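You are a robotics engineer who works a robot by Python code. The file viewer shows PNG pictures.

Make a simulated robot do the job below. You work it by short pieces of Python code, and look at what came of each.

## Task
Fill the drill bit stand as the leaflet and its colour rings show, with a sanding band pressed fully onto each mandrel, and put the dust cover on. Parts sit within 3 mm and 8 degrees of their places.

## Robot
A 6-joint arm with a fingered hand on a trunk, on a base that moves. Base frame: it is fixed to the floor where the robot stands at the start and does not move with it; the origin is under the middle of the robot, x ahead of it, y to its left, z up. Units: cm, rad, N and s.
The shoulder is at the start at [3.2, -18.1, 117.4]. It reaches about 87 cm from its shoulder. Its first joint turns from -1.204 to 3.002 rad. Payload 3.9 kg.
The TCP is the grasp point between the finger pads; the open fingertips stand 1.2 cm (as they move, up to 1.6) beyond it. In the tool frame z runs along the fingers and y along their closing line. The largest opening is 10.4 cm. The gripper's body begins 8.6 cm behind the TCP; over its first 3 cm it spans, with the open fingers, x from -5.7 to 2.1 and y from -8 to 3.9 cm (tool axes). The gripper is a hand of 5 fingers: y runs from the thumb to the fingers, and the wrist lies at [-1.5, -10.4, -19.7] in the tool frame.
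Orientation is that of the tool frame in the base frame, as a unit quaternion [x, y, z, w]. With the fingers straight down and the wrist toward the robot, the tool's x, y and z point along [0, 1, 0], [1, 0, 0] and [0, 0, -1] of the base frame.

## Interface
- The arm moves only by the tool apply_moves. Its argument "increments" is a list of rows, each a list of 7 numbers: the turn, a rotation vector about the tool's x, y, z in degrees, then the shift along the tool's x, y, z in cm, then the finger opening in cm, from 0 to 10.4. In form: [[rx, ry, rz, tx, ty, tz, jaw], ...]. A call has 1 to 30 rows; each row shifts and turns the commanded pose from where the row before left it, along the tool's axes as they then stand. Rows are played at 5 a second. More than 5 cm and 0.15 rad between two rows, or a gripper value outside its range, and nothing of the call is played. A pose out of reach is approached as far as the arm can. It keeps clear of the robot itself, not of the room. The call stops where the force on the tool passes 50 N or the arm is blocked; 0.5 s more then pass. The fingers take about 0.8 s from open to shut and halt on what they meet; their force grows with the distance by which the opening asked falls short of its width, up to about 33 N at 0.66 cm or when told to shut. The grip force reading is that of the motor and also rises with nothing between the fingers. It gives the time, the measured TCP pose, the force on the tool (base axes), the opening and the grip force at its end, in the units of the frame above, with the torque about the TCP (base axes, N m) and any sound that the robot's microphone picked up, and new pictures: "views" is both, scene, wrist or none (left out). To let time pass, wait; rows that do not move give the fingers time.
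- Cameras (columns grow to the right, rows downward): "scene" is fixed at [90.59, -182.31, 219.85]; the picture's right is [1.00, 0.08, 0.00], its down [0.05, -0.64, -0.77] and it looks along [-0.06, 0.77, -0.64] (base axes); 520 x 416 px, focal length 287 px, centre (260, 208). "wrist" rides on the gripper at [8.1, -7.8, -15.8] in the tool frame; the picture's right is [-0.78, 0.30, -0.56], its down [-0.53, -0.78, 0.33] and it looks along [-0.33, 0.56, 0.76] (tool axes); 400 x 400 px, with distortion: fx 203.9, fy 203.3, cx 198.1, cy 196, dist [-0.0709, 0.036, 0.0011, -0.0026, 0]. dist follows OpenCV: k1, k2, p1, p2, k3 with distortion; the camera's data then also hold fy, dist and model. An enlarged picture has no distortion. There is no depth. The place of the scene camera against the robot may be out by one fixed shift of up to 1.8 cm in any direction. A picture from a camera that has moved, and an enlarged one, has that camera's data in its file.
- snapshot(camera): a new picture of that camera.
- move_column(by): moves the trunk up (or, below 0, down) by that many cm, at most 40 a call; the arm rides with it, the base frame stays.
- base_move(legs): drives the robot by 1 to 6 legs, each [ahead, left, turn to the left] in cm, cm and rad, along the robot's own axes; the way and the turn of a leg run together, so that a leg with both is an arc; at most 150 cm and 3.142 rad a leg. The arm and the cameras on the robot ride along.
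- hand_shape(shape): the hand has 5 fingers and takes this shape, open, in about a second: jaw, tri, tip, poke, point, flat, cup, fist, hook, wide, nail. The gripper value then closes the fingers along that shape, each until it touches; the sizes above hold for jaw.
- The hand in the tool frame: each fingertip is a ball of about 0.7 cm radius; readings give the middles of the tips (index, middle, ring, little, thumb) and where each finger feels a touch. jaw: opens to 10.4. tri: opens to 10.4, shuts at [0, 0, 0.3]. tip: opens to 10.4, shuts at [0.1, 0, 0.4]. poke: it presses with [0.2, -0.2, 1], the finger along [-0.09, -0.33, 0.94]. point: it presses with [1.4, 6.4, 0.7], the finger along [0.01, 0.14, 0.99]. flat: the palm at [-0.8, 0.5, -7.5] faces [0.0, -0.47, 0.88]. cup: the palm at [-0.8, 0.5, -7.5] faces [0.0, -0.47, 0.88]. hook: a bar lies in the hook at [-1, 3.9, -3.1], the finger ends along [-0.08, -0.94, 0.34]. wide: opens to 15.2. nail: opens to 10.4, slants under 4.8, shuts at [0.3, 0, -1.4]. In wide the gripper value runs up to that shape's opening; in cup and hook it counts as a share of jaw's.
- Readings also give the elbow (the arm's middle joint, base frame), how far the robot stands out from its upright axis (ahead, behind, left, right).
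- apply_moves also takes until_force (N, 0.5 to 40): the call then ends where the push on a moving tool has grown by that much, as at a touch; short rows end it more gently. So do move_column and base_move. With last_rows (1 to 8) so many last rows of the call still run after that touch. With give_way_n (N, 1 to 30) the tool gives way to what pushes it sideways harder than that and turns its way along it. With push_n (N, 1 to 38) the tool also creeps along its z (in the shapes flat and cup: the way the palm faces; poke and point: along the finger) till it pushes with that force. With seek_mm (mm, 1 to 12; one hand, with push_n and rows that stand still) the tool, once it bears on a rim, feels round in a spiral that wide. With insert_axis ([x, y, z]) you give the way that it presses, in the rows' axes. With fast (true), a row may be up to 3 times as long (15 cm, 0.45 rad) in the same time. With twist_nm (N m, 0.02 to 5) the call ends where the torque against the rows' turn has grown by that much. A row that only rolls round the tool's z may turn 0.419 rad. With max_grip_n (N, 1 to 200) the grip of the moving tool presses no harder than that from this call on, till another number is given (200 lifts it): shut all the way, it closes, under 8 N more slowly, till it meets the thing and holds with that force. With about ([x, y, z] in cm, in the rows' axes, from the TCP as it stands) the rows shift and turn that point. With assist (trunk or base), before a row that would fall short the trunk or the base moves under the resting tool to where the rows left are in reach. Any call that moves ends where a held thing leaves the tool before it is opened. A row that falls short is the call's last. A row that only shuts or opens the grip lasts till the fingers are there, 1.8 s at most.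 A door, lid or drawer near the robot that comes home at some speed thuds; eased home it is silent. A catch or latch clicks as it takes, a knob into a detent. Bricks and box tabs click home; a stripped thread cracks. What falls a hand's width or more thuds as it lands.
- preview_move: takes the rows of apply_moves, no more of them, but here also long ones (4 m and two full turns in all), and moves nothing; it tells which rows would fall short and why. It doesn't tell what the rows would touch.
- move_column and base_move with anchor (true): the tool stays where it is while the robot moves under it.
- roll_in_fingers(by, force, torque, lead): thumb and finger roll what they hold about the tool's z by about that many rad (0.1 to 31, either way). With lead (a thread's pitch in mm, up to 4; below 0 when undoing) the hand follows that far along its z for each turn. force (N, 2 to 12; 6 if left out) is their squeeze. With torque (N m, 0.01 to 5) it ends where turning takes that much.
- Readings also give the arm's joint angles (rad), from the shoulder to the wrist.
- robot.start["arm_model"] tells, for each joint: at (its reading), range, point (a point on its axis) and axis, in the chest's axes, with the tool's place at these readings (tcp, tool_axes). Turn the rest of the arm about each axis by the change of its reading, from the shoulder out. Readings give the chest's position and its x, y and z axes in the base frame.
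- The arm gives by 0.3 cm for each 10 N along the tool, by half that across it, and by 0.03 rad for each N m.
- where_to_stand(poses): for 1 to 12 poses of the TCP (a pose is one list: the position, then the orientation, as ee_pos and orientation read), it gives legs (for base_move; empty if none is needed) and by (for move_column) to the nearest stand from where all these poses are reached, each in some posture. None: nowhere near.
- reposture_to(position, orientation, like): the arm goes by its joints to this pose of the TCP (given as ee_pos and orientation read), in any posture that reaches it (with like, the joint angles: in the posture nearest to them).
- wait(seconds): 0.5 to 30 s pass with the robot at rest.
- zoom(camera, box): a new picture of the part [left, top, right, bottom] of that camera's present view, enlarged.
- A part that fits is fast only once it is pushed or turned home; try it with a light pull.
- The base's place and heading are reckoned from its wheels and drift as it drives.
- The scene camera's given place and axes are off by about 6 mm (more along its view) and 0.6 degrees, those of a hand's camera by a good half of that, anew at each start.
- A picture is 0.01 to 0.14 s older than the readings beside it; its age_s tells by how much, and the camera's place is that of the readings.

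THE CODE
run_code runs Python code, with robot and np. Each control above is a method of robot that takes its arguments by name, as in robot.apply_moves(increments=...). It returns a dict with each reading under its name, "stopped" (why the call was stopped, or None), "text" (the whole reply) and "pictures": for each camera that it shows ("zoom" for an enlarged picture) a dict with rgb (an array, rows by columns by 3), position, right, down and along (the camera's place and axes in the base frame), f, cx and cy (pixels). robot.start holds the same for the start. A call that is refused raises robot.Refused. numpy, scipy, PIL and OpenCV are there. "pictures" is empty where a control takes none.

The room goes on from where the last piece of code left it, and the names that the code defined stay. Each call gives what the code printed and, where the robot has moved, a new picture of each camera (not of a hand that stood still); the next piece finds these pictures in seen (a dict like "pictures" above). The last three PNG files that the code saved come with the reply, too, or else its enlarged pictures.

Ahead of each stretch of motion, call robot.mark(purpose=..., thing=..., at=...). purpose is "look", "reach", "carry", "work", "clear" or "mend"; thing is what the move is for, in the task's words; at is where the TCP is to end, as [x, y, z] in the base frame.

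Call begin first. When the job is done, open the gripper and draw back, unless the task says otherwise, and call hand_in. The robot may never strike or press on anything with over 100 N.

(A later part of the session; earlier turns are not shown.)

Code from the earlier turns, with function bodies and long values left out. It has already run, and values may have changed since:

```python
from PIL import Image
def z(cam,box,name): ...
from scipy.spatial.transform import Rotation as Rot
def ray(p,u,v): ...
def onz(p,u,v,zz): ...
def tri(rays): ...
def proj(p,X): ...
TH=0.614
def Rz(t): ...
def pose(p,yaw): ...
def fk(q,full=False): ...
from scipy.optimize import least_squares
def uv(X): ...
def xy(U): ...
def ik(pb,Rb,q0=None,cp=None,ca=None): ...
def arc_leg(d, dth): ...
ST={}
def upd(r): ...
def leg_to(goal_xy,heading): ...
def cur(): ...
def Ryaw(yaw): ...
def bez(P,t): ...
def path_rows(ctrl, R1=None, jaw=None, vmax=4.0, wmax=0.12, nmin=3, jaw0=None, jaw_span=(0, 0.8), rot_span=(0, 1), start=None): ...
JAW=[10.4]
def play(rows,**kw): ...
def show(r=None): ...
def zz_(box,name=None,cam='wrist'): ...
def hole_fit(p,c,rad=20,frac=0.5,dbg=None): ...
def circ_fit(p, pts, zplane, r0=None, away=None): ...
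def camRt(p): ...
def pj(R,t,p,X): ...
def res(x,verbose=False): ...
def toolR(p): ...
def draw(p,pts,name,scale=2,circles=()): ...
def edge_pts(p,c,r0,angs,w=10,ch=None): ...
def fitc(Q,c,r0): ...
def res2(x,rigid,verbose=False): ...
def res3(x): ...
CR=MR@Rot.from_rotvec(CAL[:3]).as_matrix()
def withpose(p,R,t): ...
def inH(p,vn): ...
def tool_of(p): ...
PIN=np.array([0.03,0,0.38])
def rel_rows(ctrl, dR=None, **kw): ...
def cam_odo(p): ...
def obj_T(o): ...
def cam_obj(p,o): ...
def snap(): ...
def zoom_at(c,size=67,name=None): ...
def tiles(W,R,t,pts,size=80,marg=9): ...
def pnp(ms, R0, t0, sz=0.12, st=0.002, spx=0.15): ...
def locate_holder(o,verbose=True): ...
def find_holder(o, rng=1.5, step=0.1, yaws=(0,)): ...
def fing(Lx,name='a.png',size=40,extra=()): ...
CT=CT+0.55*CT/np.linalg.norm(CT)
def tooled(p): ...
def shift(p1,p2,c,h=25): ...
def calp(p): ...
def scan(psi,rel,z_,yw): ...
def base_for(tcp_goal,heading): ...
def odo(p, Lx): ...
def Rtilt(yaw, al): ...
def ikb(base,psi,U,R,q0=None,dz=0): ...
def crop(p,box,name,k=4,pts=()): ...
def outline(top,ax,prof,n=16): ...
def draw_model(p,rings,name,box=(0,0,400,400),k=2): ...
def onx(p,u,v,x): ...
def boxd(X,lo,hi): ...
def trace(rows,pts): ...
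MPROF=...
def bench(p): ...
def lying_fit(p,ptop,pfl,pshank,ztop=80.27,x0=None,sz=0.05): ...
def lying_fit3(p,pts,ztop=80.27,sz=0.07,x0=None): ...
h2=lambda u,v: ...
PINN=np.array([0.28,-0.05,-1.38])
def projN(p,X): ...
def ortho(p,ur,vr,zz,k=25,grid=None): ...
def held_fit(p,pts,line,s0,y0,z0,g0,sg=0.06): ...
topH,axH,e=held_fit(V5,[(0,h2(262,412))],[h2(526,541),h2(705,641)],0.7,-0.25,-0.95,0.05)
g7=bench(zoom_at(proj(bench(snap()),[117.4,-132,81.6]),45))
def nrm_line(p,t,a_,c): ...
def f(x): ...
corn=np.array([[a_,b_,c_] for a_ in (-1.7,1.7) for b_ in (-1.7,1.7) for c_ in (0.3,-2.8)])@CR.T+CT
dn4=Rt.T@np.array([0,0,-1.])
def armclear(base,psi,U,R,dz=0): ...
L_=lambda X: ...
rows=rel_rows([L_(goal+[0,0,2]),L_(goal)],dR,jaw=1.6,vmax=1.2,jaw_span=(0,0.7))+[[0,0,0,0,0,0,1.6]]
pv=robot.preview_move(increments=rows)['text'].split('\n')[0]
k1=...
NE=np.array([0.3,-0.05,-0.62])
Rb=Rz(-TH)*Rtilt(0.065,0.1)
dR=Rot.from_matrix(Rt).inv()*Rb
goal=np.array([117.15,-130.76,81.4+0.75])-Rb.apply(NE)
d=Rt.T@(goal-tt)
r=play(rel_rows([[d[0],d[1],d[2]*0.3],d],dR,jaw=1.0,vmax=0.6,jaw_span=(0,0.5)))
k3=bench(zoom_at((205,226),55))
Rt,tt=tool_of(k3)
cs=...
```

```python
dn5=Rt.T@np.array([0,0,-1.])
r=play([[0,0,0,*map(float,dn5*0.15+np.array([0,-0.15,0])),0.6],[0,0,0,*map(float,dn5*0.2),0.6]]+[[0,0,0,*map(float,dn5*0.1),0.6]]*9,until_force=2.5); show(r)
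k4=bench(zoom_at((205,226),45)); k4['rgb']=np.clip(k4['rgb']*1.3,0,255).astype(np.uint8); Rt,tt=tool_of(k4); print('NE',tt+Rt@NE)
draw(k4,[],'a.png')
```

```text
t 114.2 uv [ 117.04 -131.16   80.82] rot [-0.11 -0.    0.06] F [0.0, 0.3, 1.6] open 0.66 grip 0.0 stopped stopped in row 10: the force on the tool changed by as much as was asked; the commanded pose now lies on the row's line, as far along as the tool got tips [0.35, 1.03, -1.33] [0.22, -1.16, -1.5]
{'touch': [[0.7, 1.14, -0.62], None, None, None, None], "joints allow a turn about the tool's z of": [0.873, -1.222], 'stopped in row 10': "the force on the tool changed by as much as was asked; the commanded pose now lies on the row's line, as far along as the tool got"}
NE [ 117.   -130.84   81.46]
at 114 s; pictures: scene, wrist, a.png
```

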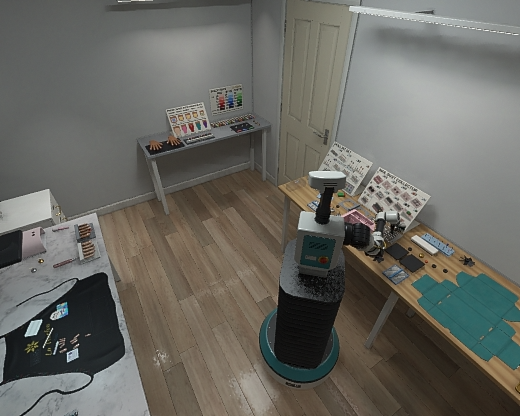

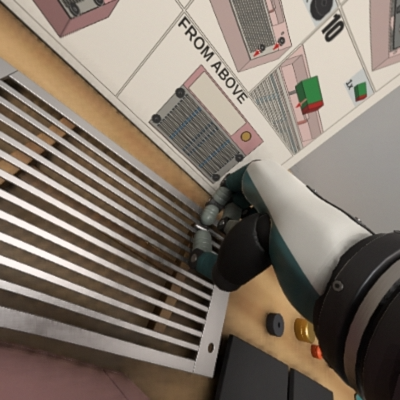

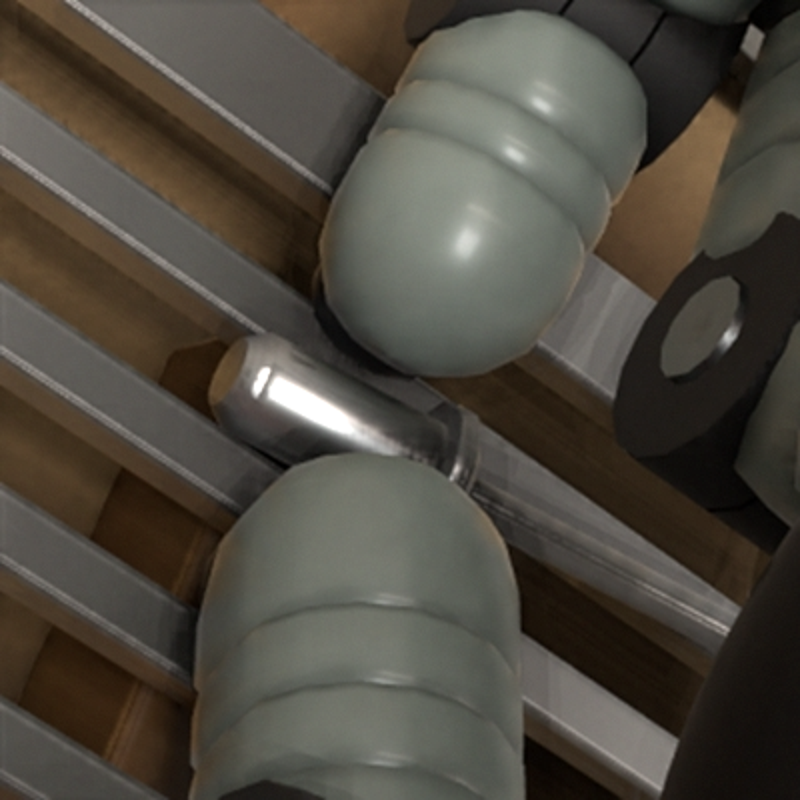

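```python
r=play([[0,0,0,0,0.12,0,0]]+[[0,0,0,0,0,0,0]]*3,max_grip_n=5,push_n=2); show(r)
k5=bench(zoom_at((205,226),45)); k5['rgb']=np.clip(k5['rgb']*1.3,0,255).astype(np.uint8); draw(k5,[],'a.png')
if r.get('touch') and r['touch'][0] and r['touch'][4]:
    r=play([[0,0,0,*map(float,-dn5*0.6),0]]*3+[[0,0,0,0,0,0,0]]*4); show(r)
    k6=bench(zoom_at((205,228),45)); k6['rgb']=np.clip(k6['rgb']*1.3,0,255).astype(np.uint8); draw_model(tooled(k6),outline(topH,axH,MPROF),'b.png')
```

```text
t 115.5 uv [ 117.13 -131.07   80.91] rot [-0.11 -0.    0.06] F [0.5, -0.1, 2.3] open 0.07 grip 4.6 stopped None tips [0.42, 0.71, -1.31] [0.23, -0.95, -1.53]
{'mean force': [0.33, -0.08, 1.94], 'touch': [[0.27, 0.16, -0.72], None, None, None, [-0.1, -0.35, -0.88]], "joints allow a turn about the tool's z of": [0.873, -1.047]}
t 117.1 uv [ 117.29 -131.04   82.76] rot [-0.11 -0.    0.06] F [-0.6, -0.7, 0.1] open 0.0 grip 5.0 stopped None tips [0.42, 0.71, -1.31] [0.17, -0.92, -1.54]
{'mean force': [-0.1, -0.02, 0.11], 'touch': [[0.01, 0.15, -0.77], None, None, None, [-0.08, -0.5, -0.82]], "joints allow a turn about the tool's z of": [1.047, -1.222]}
at 117 s; pictures: scene, wrist, a.png, b.png
```

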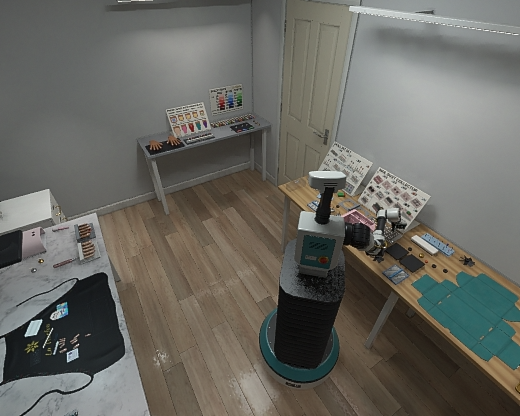

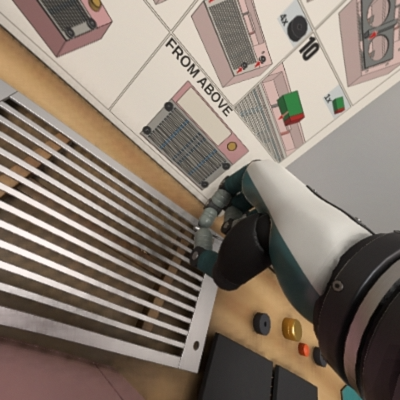

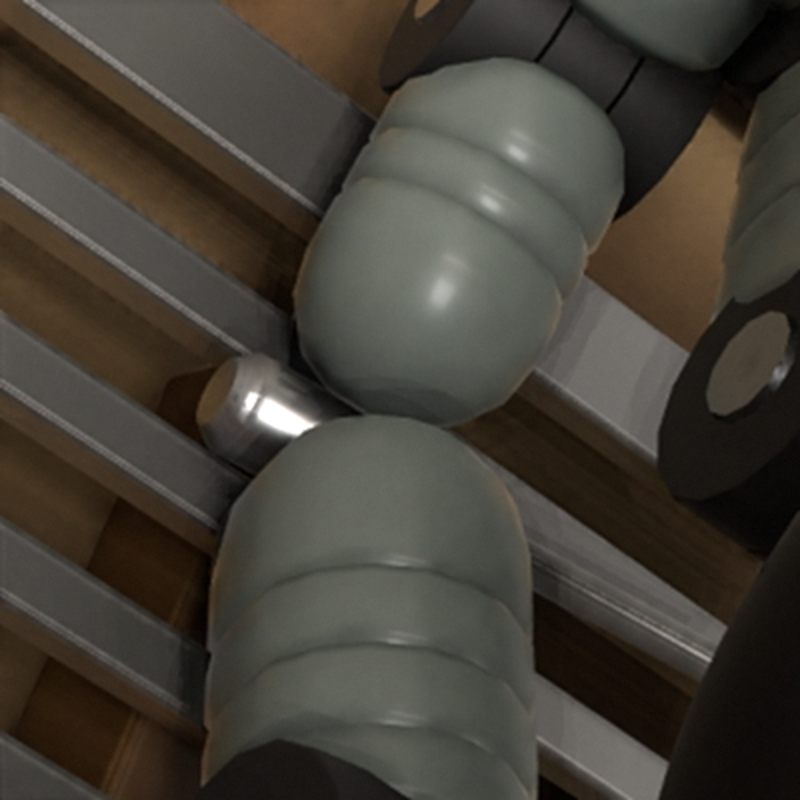

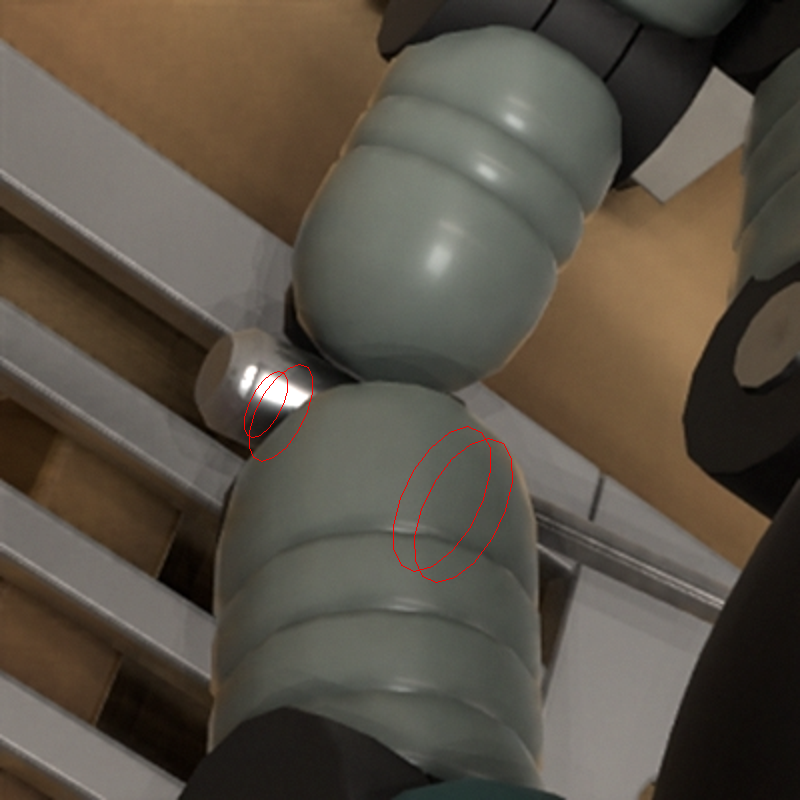

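```python
def held_fit(p,pts,line,s0,y0,z0,g0,sg=0.06,ay=0.0,say=0.05):
    def mk(x): 
        a_=np.array([-np.sqrt(1-x[3]**2-x[4]**2),x[3],x[4]]); return x[:3],a_
    def f(x):
        t,a_=mk(x); g=t+a_*s0
        return np.r_[np.concatenate([(proj(p,t+a_*s_)-c)/2 for s_,c in pts]),[nrm_line(p,t,a_,c)/0.7 for c in line],(g[1]-y0)/0.07,(g[2]-z0)/0.08,(x[3]-ay)/say,(x[4]-g0)/sg]
    s=least_squares(f,[0.8,y0,z0,0,g0]); return (*mk(s.x),s.fun)
K6=tooled(k6)
topH,axH,e=held_fit(K6,[(0,h2(215,368))],[h2(540,524),h2(718,609)],0.95,-0.15,-0.9,-0.05,ay=0.08); tipH=topH+4*axH; print(topH,axH,tipH,e)
draw_model(K6,outline(topH,axH,MPROF+[(2.2,0.118),(3,0.118)]),'a.png')
a=z('scene',[385,222,410,242],'b.png')
```

```text
[ 1.1  -0.18 -0.89] [-1.    0.08 -0.05] [-2.88  0.15 -1.09] [-0.1   0.14 -0.   -0.02  0.73 -0.44  0.04  0.01]
at 117 s; pictures: a.png, b.png
```

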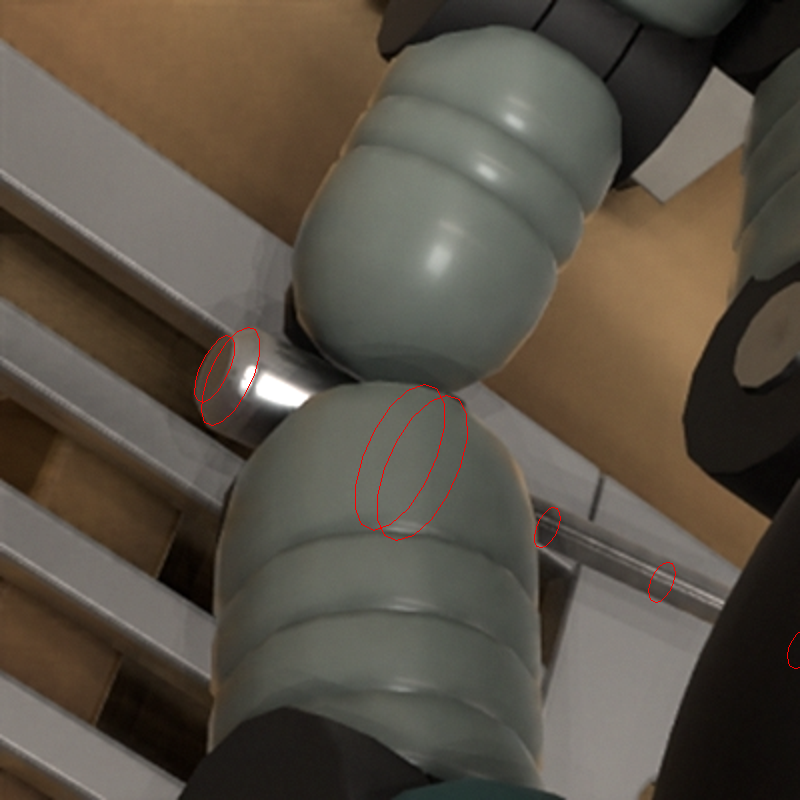

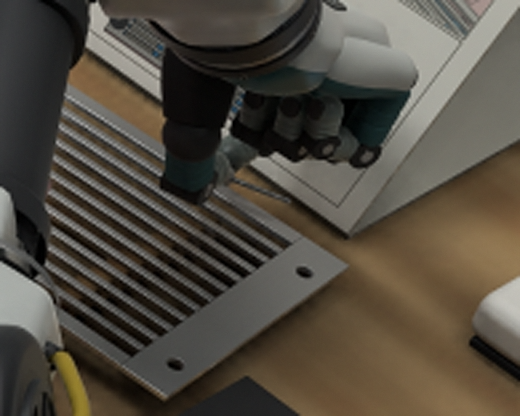

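```python
Rt,tt=tool_of(k6); L_=lambda X:Rt.T@(np.array(X)-tt)
Rb=Rz(-TH)*Rtilt(-0.035,-0.68); aW=Rb.apply(axH); print('axis',aW)
entry=np.array([118.34,-133.38,81.4])
goal=entry-aW*1.4-Rb.apply(tipH); print(goal)
dR=Rot.from_matrix(Rt).inv()*Rb
rows=rel_rows([L_(tt+[0,0,1.5]),L_(goal+[0,0,1.0]),L_(goal)],dR,jaw=0,vmax=1.5,wmax=0.1)
print(trace(rows,[tipH,np.array([-2.9,2.2,-3.5]),np.array([-4.4,1.6,-4.3]),np.array([0.5,4.2,-4.1])])[::2])
pv=robot.preview_move(increments=rows)['text'].split('\n')[0]; print(pv)
if pv.startswith('every'):
    r=play(rows); show(r)
    k7=bench(zoom_at((205,228),45)); Rt,tt=tool_of(k7); print('tip',tt+Rt@tipH,'want',entry-aW*1.4)
    draw_model(tooled(k7),outline(topH,axH,MPROF+[(2.2,0.118),(3,0.118)]),'a.png')
    k8=bench(zz_([150,190,300,340])); Image.fromarray(ortho(k8,(110,121),(-138,-124),81.4,60,1)).save('b.png')
```

```text
axis [ 0.05 -0.81 -0.59]
[ 118.22 -129.32   83.19]
[[ 117.6  -133.81   84.2   119.64 -133.54   86.6   119.12 -135.01   87.51  121.44 -130.     86.95]
 [ 117.62 -133.84   84.3   119.66 -133.92   86.72  119.12 -135.48   87.42  121.52 -130.48   87.52]
 [ 117.8  -133.51   84.2   119.84 -134.06   86.56  119.27 -135.71   86.98  121.77 -130.86   87.95]
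 [ 118.07 -132.91   83.64  120.09 -133.93   85.85  119.48 -135.62   85.96  122.09 -131.09   87.81]
 [ 118.23 -132.42   82.8   120.24 -133.82   84.81  119.6  -135.5    84.65  122.3  -131.36   87.19]
 [ 118.24 -132.27   82.17  120.24 -133.87   84.04  119.58 -135.52   83.72  122.32 -131.67   86.63]]
every row is in reach
t 119.6 uv [ 118.06 -129.37   83.08] rot [ 0.68 -0.01 -0.04] F [-0.8, 0.1, -0.1] open 0.0 grip 5.5 stopped None tips [0.42, 0.71, -1.31] [0.17, -0.92, -1.54]
{'touch': [[-0.01, 0.2, -0.78], None, None, None, [-0.1, -0.4, -0.82]], "joints allow a turn about the tool's z of": [1.396, -0.349]}
tip [ 118.14 -132.35   82.13] want [ 118.26 -132.25   82.22]
at 120 s; pictures: scene, wrist, a.png, b.png
```

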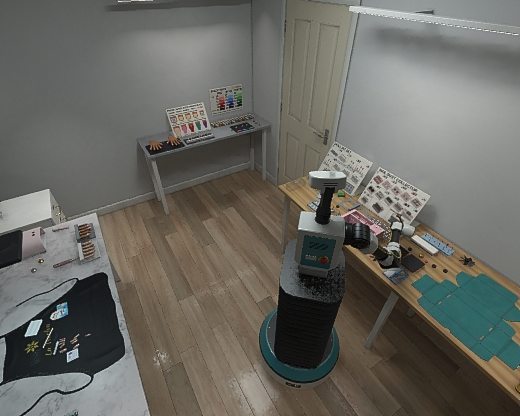

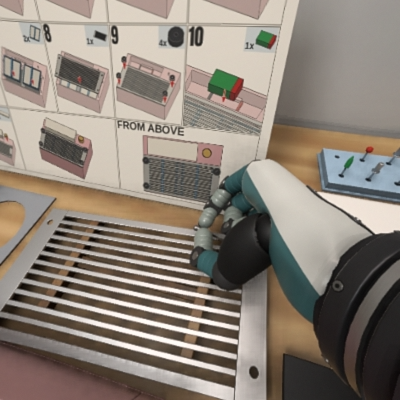

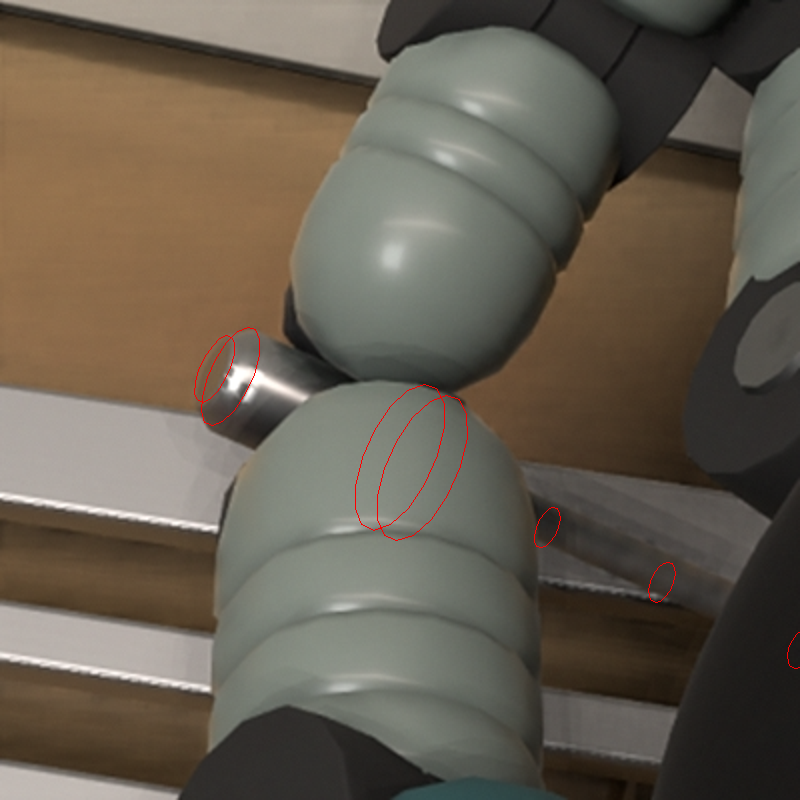

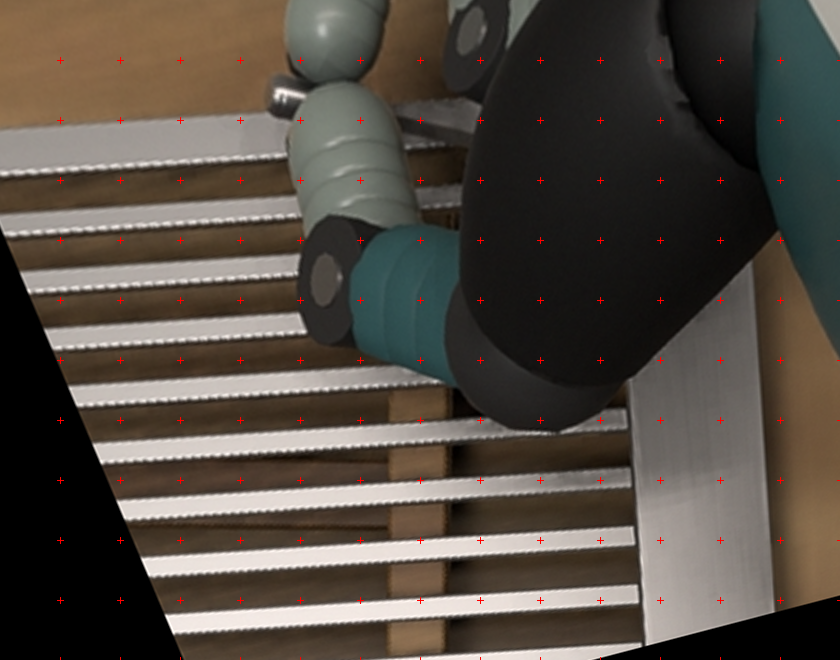

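```python
aW=Rt@axH; tip=tt+Rt@tipH; entry=np.array([118.33,-133.42,81.4])
p1=entry-aW*0.9-tip; p2=entry+aW*1.2-tip
rows=rel_rows([Rt.T@p1,Rt.T@p1,Rt.T@p2],jaw=0,vmax=0.45)
r=play(rows,until_force=2); show(r)
k9=bench(zoom_at((208,230),45)); Rt,tt=tool_of(k9); print('tip',tt+Rt@tipH,'flange',tt+Rt@(topH+1.27*axH))
k9['rgb']=np.clip(k9['rgb']*1.3,0,255).astype(np.uint8)
draw_model(tooled(k9),outline(topH,axH,MPROF+[(2.2,0.118),(3,0.118)]),'a.png')
k8=bench(zz_([150,190,300,340])); Image.fromarray(ortho(k8,(110,121),(-138,-124),81.4,60,1)).save('b.png')
```

```text
t 121.6 uv [ 118.34 -131.54   81.64] rot [ 0.68 -0.01 -0.04] F [0.1, -0.8, 0.0] open 0.0 grip 4.4 stopped None tips [0.42, 0.71, -1.31] [0.17, -0.92, -1.54]
{'touch': [[0.12, 0.19, -0.8], None, None, None, [-0.07, -0.38, -0.79]], "joints allow a turn about the tool's z of": [1.396, -0.175]}
tip [ 118.39 -134.44   80.72] flange [ 118.25 -132.24   82.32]
at 122 s; pictures: scene, wrist, a.png, b.png
```

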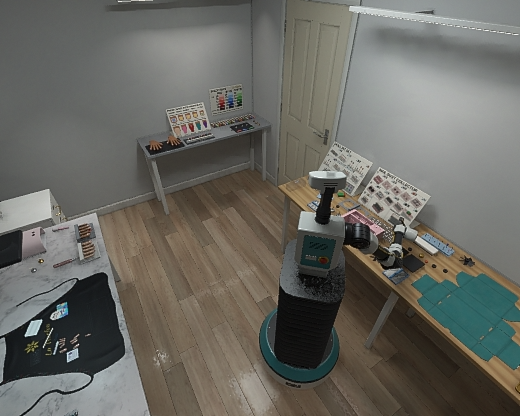

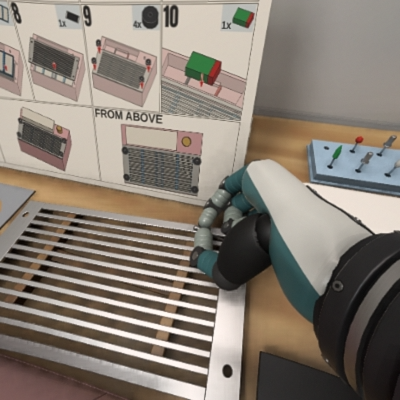

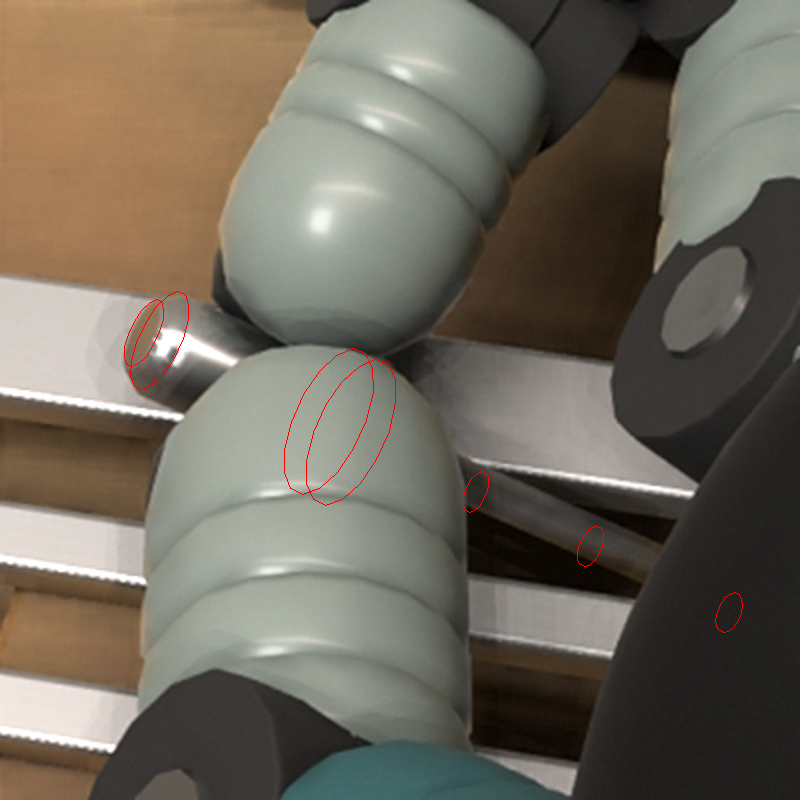

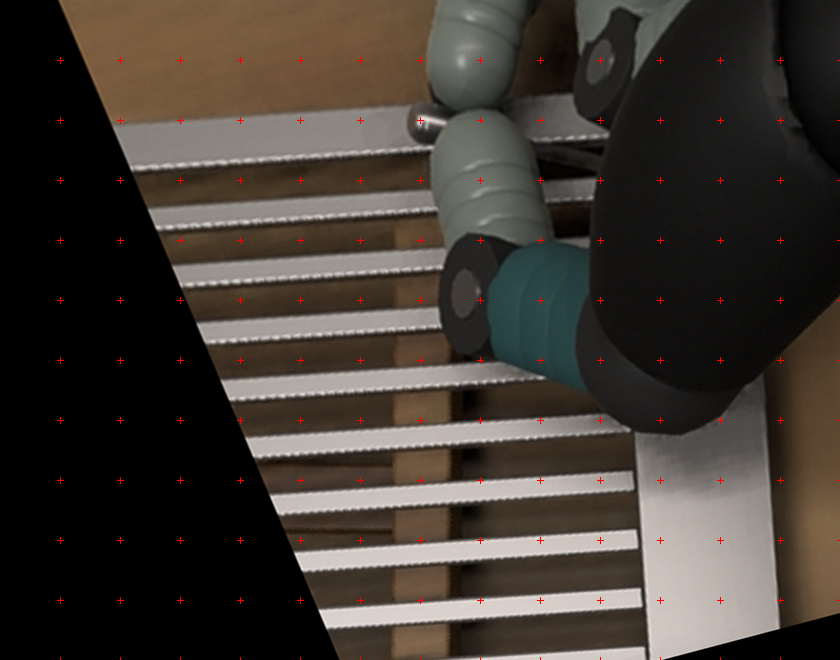

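```python
aW=Rt@axH
rows=rel_rows([Rt.T@(aW*0.95+np.array([0.03,-0.1,0]))],jaw=0,vmax=0.25)
r=play(rows,until_force=2); show(r)
k10=bench(zoom_at((208,230),45)); Rt,tt=tool_of(k10); print('tip',tt+Rt@tipH,'flange',tt+Rt@(topH+1.27*axH))
if r.get('touch'):
    r=play([[0,0,0,0,0,0,0.8],[0,0,0,0,0,0,1.3],[0,0,0,0,0,0,1.7],[0,0,0,0,0,0,1.7]]); show(r)
k11=bench(zoom_at((208,230),50)); k11['rgb']=np.clip(k11['rgb']*1.3,0,255).astype(np.uint8)
draw_model(tooled(k11),outline(topH,axH,MPROF+[(2.2,0.118),(3,0.118)]),'a.png')
```

```text
t 123.4 uv [ 118.44 -132.11   81.17] rot [ 0.68 -0.01 -0.04] F [0.4, 0.6, 0.3] open 0.06 grip 3.8 stopped stopped in row 6: the force on the tool changed by as much as was asked; the commanded pose now lies on the row's line, as far along as the tool got tips [0.42, 0.64, -1.44] [0.41, -0.84, -1.57]
{'touch': [[-0.02, 0.11, -0.86], None, None, None, [0.07, -0.43, -0.89]], "joints allow a turn about the tool's z of": [1.396, -0.175], 'stopped in row 6': "the force on the tool changed by as much as was asked; the commanded pose now lies on the row's line, as far along as the tool got"}
tip [ 118.5  -135.13   80.23] flange [ 118.37 -132.92   81.83]
t 125.6 uv [ 118.44 -132.09   81.17] rot [ 0.68 -0.01 -0.04] F [-0.5, -0.9, 0.8] open 1.67 grip 0.0 stopped None tips [0.22, 1.5, -1.4] [0.35, -1.65, -1.57]
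{'mean force': [0.16, -0.23, 0.26], 'touch': [None, None, [-3.08, 1.3, -3.13], None, None], "joints allow a turn about the tool's z of": [1.396, -0.175]}
at 126 s; pictures: scene, wrist, a.png
```

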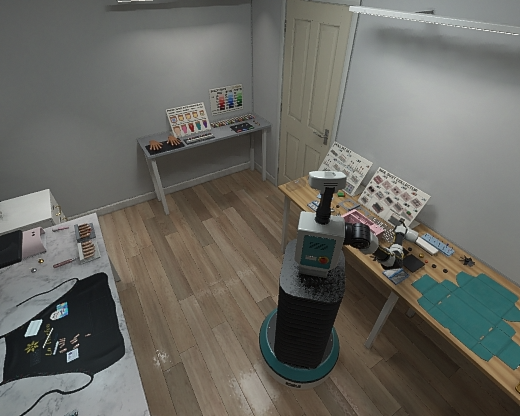

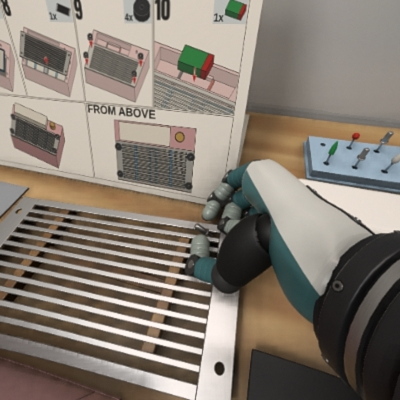

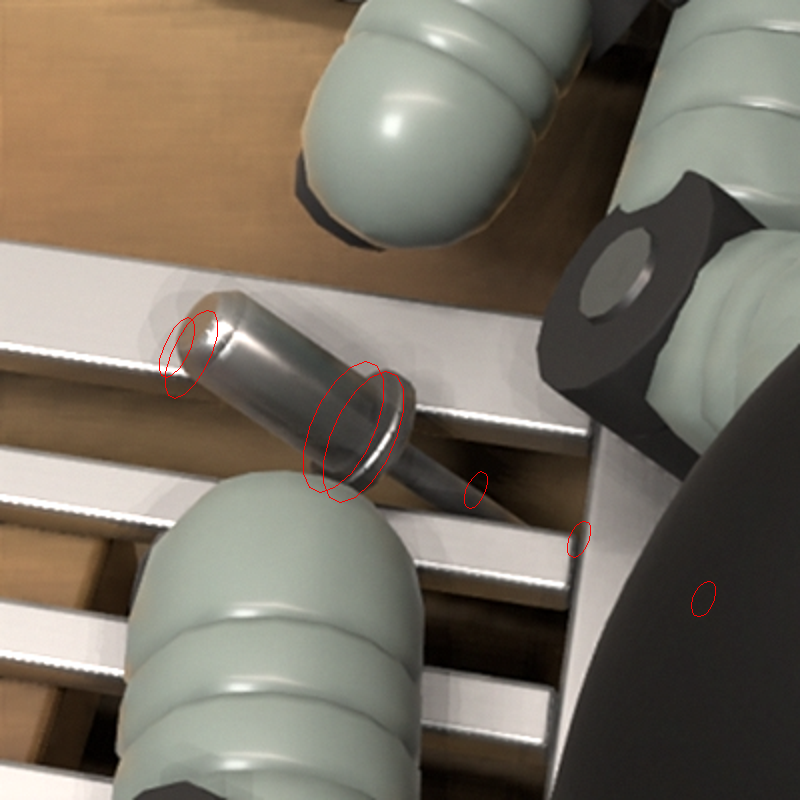

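```python
Rt,tt=tool_of(k11)
Rb=Rz(-TH)*Rtilt(0.065,0.1); dR=Rot.from_matrix(Rt).inv()*Rb; L_=lambda X:Rt.T@(np.array(X)-tt)
rows=rel_rows([L_(tt+[0.15,0,0.7])],jaw=1.7,vmax=0.5,nmin=2)
t1=Rt.T@np.array([0.15,0,0.7])
rows+=rel_rows([L_(tt+[0,0,4.5])-t1,L_([117.3,-131.8,87.3])-t1],dR,jaw=4,jaw0=1.7,vmax=2,rot_span=(0.2,1),jaw_span=(0.5,1))
print(robot.preview_move(increments=rows)['text'].split('\n')[0])
r=play(rows); show(r)
r=upd(robot.hand_shape(shape='tip')); JAW[0]=10.4; show(r)
k12=bench(zoom_at(proj(bench(snap()),[118.3,-133.2,81.6]),40)); k12['rgb']=np.clip(k12['rgb']*1.3,0,255).astype(np.uint8)
draw_model(k12,[],'a.png')
Image.fromarray(ortho(k12,(116,120),(-136,-131),81.4,180,0.5)).save('b.png')
Image.fromarray(ortho(k11,(116,120),(-136,-131),81.4,180,0.5)).save('c.png')
print(k11['position'],k12['position'])
```

```text
every row is in reach
t 128.8 uv [ 117.11 -131.7    87.14] rot [-0.1  -0.01  0.07] F [0.8, -0.4, -0.7] open 4.07 grip 0.0 stopped None tips [0.05, 2.71, -1.29] [0.11, -2.84, -1.5]
{"joints allow a turn about the tool's z of": [1.222, -1.396]}
t 129.7 uv [ 117.13 -131.73   87.11] rot [-0.1  -0.01  0.07] F [0.3, -0.5, 0.6] open 9.3 grip 0.1 stopped None tips [0.06, 5.75, 0.27] [0.15, -5.82, 0.22]
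[ 109.94 -135.4    99.49] [ 108.   -122.08  102.72]
at 130 s; pictures: scene, wrist, a.png, b.png, c.png
```

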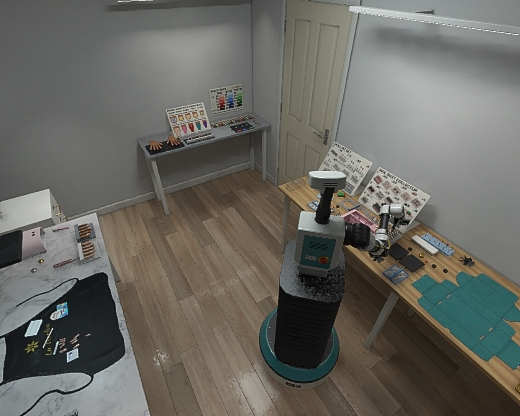

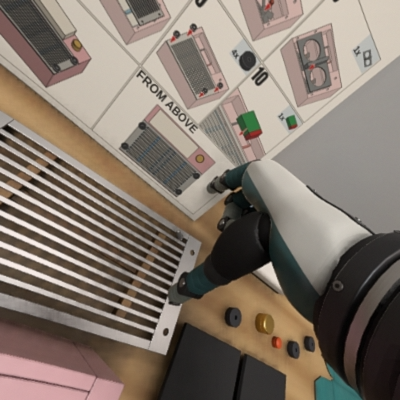

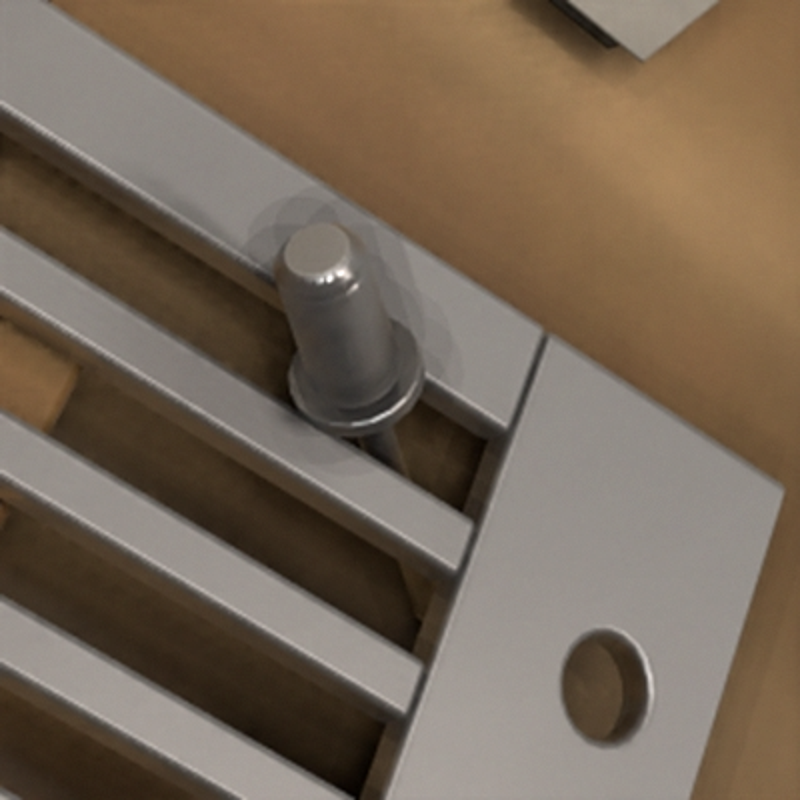

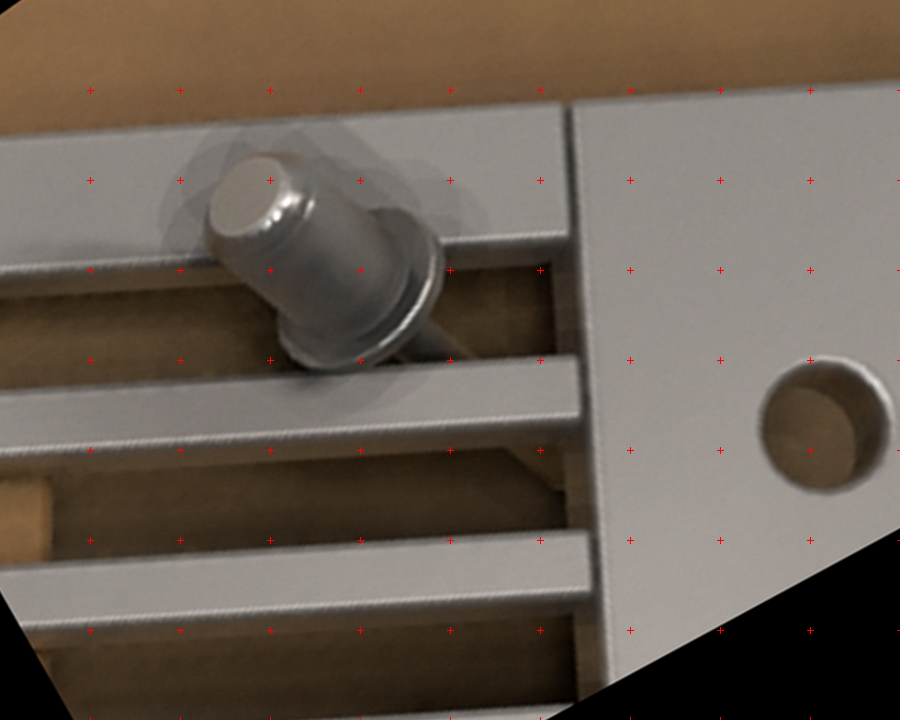

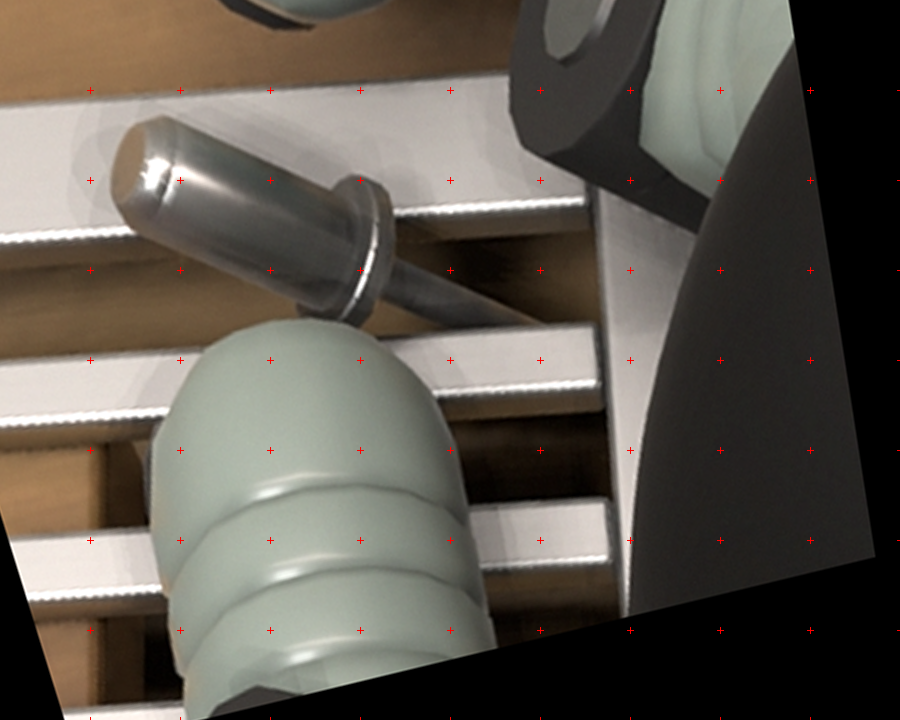

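```python
top9=np.array([118.36,-131.82,82.49]); ax9=np.array([-0.08,-0.78,-0.62]); ax9/=np.linalg.norm(ax9)
draw_model(k12,outline(top9,ax9,MPROF),'b.png')
AL=0.72; YM=-0.06
Rt,tt=tool_of(k12)
Rb=Rz(-TH)*Rtilt(YM,AL); dR=Rot.from_matrix(Rt).inv()*Rb; L_=lambda X:Rt.T@(np.array(X)-tt)
pin=top9+ax9*0.5; goal=pin+[0,0.3,1.9]-Rb.apply(PIN)
print(Rb.inv().apply(ax9), 'cam clear',boxd(pin-Rb.apply(PIN)+Rb.apply(corn),[87,-131,80],[105.3,-103,87.6]).min())
rows=rel_rows([L_(goal+[0,0,1.5]),L_(goal)],dR,jaw=1.7,vmax=2,wmax=0.1,jaw_span=(0,0.9))
test=rows+rel_rows([Rb.inv().apply([0,-0.3,-1.9])],jaw=1.7,jaw0=1.7)
pv=robot.preview_move(increments=test)['text'].split('\n')[0]; print(pv)
print(armclear((39,-133.3),0.795,pin-Rb.apply(PIN),Rtilt(YM,AL),6))
```

```text
[-0.18 -0.03  0.98] cam clear 2.5911842492960204
would fall short: row 11 (row 11: joint 3 at its end (1 is at the shoulder); short by 0.9 cm and 0.0 rad; another posture of the arm reaches the last pose; with assist the robot looks for a place from which the rows are in reach)
q2 0.29 q4 0.03 e0.9 box 10.5 tab 17.1
at 130 s; pictures: scene, wrist, b.png
```

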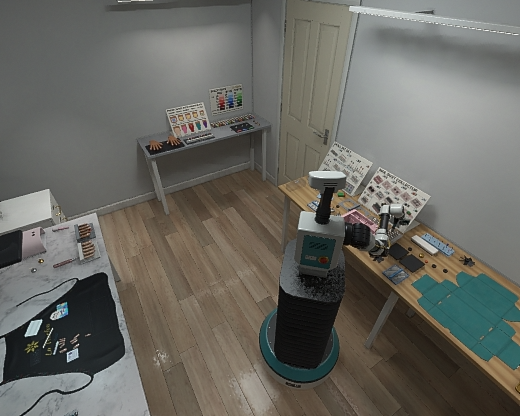

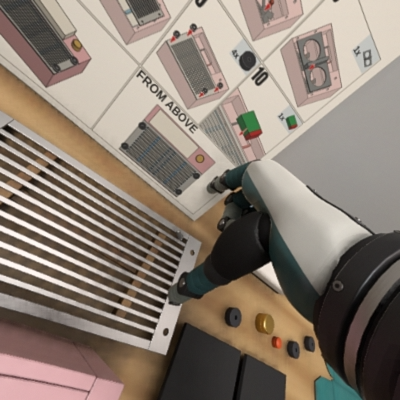

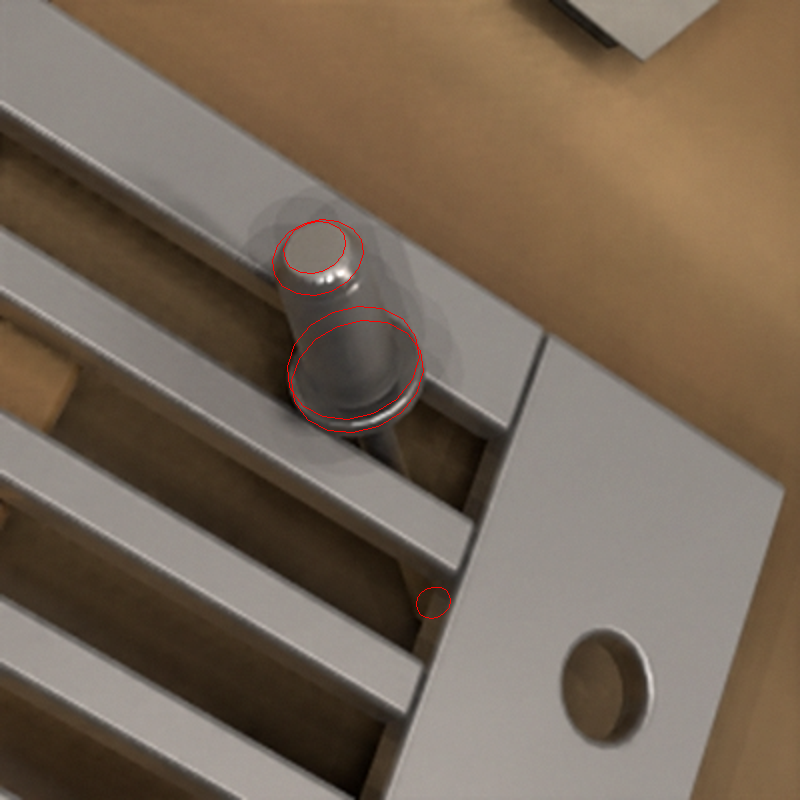

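```python
for base in [(42,-131),(42.5,-129),(41,-127)]: print(base,armclear(base,0.795,pin-Rb.apply(PIN),Rtilt(YM,AL),6))
rows=rel_rows([L_(goal+[0,0,2.5]),L_(goal+[0,0,1])],dR,jaw=1.7,vmax=2,wmax=0.1,jaw_span=(0,0.9))
pv=robot.preview_move(increments=rows)['text'].split('\n')[0]; print(pv)
if pv.startswith('every'):
    r=play(rows); show(r)
    x,y,h=ST['robot x, y, heading']
    r=upd(robot.base_move(legs=[leg_to(xy([43.3,-130,0]),h)],anchor=True)); show(r); print(ST['joint angles'],uv(np.array(ST['elbow'])))
    k13=bench(zoom_at(proj(bench(snap()),[118.3,-132.6,82]),45)); k13['rgb']=np.clip(k13['rgb']*1.3,0,255).astype(np.uint8)
    draw_model(k13,outline(top9,ax9,MPROF),'a.png')
```

```text
(42, -131) q2 0.30 q4 0.60 e0.0 box 8.9 tab 15.9
(42.5, -129) q2 0.33 q4 0.72 e0.0 box 7.9 tab 14.9
(41, -127) q2 0.37 q4 0.66 e0.0 box 8.5 tab 15.5
every row is in reach
t 132.4 uv [ 118.74 -131.71   85.52] rot [-0.73  0.02 -0.06] F [-0.8, 0.3, 0.5] open 1.93 grip 0.0 stopped None tips [0.02, 0.98, 0.11] [0.12, -1.37, 0.04]
{"joints allow a turn about the tool's z of": [0.0, -0.873]}
t 134.2 uv [ 118.68 -131.72   85.56] rot [-0.72  0.02 -0.05] F [1.0, 0.1, 0.9] open 1.6 grip 0.0 stopped None tips [-0.02, 1.53, 0.4] [-0.03, -1.55, 0.25]
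[0.733, 0.3, 0.0, 0.794, -0.702, -1.372, 0.518] [  80.73 -132.15  100.94]
at 134 s; pictures: scene, wrist, a.png
```

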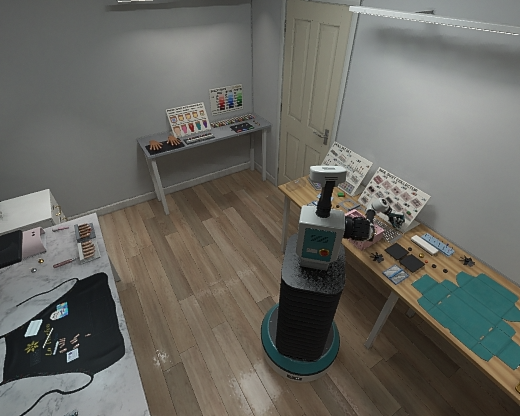

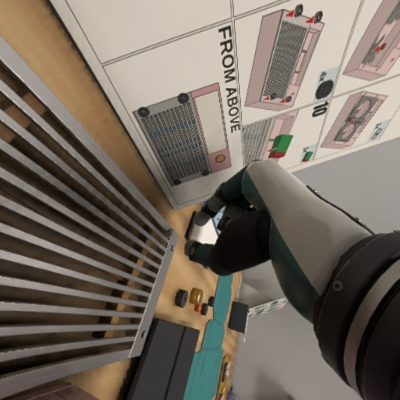

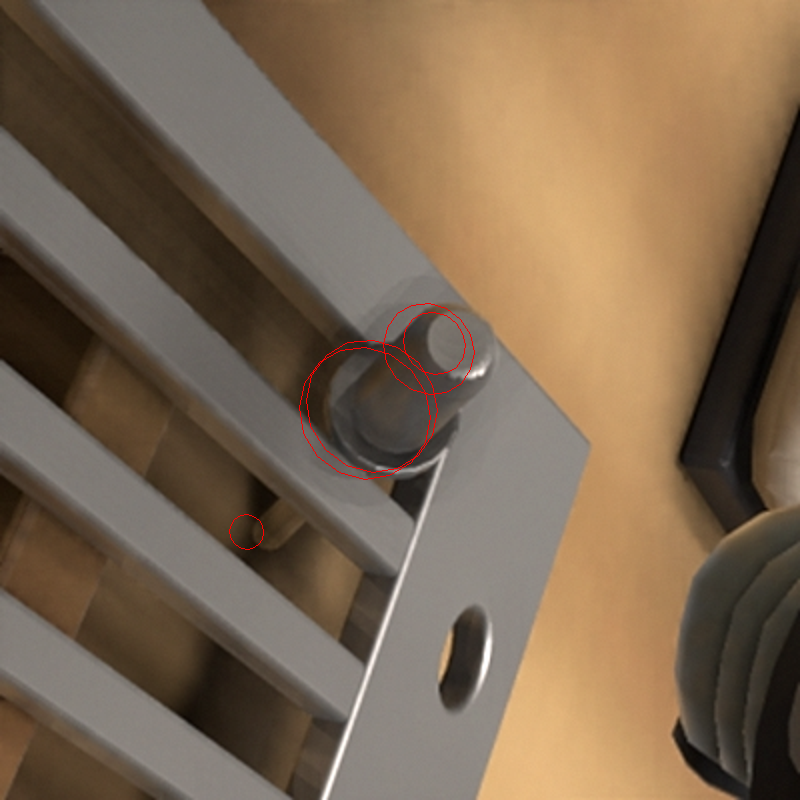

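```python
def tpnp(p,ms,s0=0.12):
    R,t=camRt(p)
    s=least_squares(lambda x:np.r_[np.concatenate([(pj(R,t+x,p,X)-c)/0.8 for X,c in ms]),x/s0],np.zeros(3)); print('shift',s.x,np.abs(s.fun).max().round(2))
    return withpose(p,R,t+s.x)
GF={'corner':onz(k12,*h2(783,489),81.4),'hole':onz(k12,*h2(607,686),81.4),'s1':onz(k12,*h2(473,520),81.4),'s2':onz(k12,*h2(424,663),81.4),'top':top9}
k13b=tpnp(k13,[(GF['corner'],h2(590,445)),(GF['hole'],h2(466,658)),(GF['s1'],h2(414,525)),(GF['s2'],h2(367,668)),(top9,h2(457,343))])
Rt,tt=tool_of(k13b); pin=top9+ax9*0.5; d=Rt.T@(pin+[0,0,0.12]-tt)-PIN; print(d)
dn6=Rt.T@np.array([0,0,-1.]); dh=d-dn6*(d@dn6)
r=play(rel_rows([dh+dn6*(d@dn6)*0.3,dh+dn6*(d@dn6)*0.6,d],jaw=1.3,vmax=0.7),until_force=2.5); show(r)
k14=bench(zoom_at((192,230),45)); k14['rgb']=np.clip(k14['rgb']*1.3,0,255).astype(np.uint8); Rt,tt=tool_of(k14); print('pin',tt+Rt@PIN,pin)
cs=[(proj(tooled(k14),tp),rr*k14['f']/np.linalg.norm(np.array(tp)-CT)) for tp,rr in ((ST['fingertips'][0],0.65),(ST['fingertips'][4],0.8))]
axT=Rt.T@ax9
draw_model(tooled(k14),outline(PIN-axT*0.5,axT,MPROF),'a.png')
```

```text
shift [-0.08  0.1  -0.11] 2.8
[ 1.62 -0.2   2.35]
t 135.9 uv [ 118.45 -132.14   82.61] rot [-0.73  0.02 -0.06] F [0.0, -0.1, 0.1] open 1.32 grip 0.1 stopped None tips [0.14, 1.37, 0.43] [-0.03, -1.49, 0.29]
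{"joints allow a turn about the tool's z of": [0.349, -1.222]}
pin [ 118.41 -132.4    82.36] [ 118.32 -132.21   82.18]
at 136 s; pictures: scene, wrist, a.png
```

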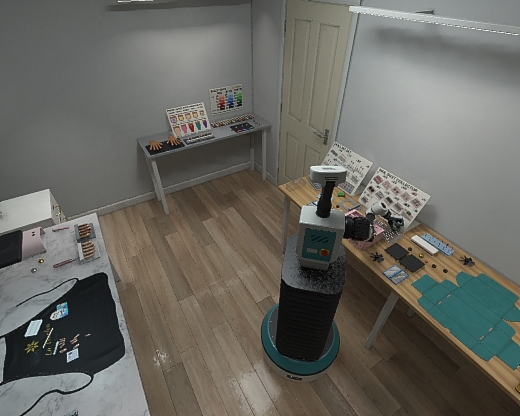

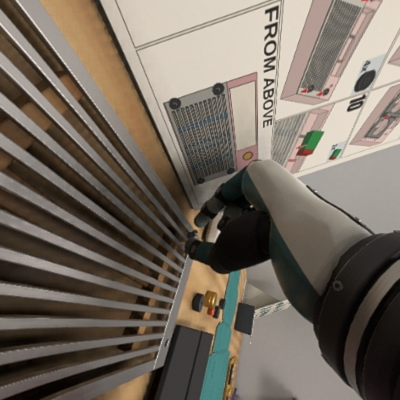

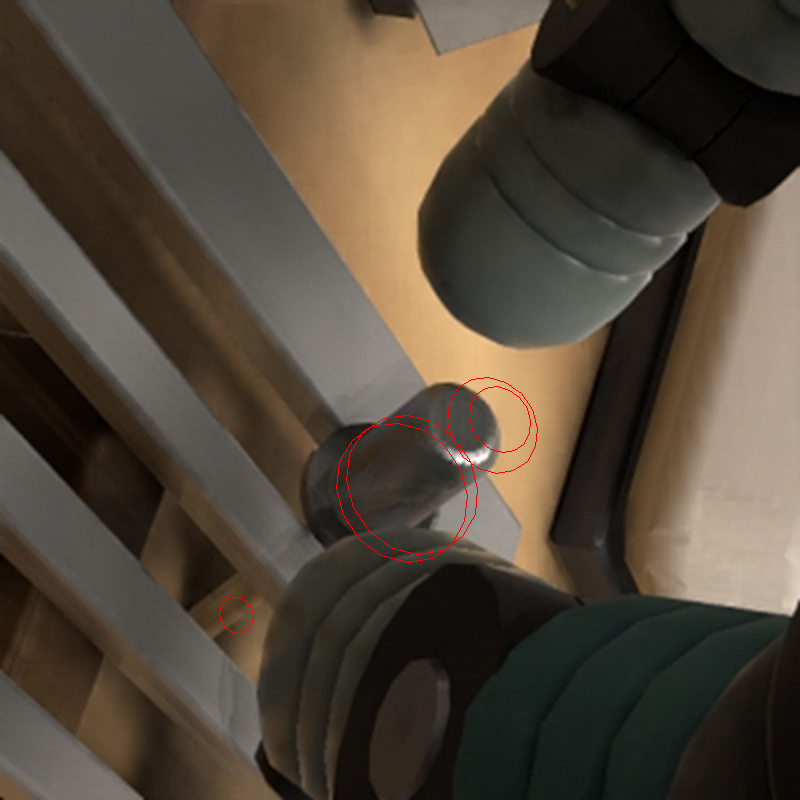

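```python
d=-CR[:,0]*0.2
r=play([[0,0,0,*map(float,d/3),1.3]]*3,until_force=2.5); show(r)
k15=tooled(zoom_at((192,230),45)); k15['rgb']=np.clip(k15['rgb']*1.3,0,255).astype(np.uint8)
draw_model(k15,outline(PIN-axT*0.5,axT,MPROF),'a.png')
```

```text
t 137.1 uv [ 118.42 -131.88   82.52] rot [-0.73  0.02 -0.05] F [-0.4, -0.4, 1.6] open 1.32 grip 0.0 stopped None tips [0.14, 1.37, 0.43] [-0.08, -1.34, 0.29]
{'touch': [None, None, None, None, [0.22, -1.84, 1.18]], "joints allow a turn about the tool's z of": [0.349, -1.222]}
at 137 s; pictures: scene, wrist, a.png
```

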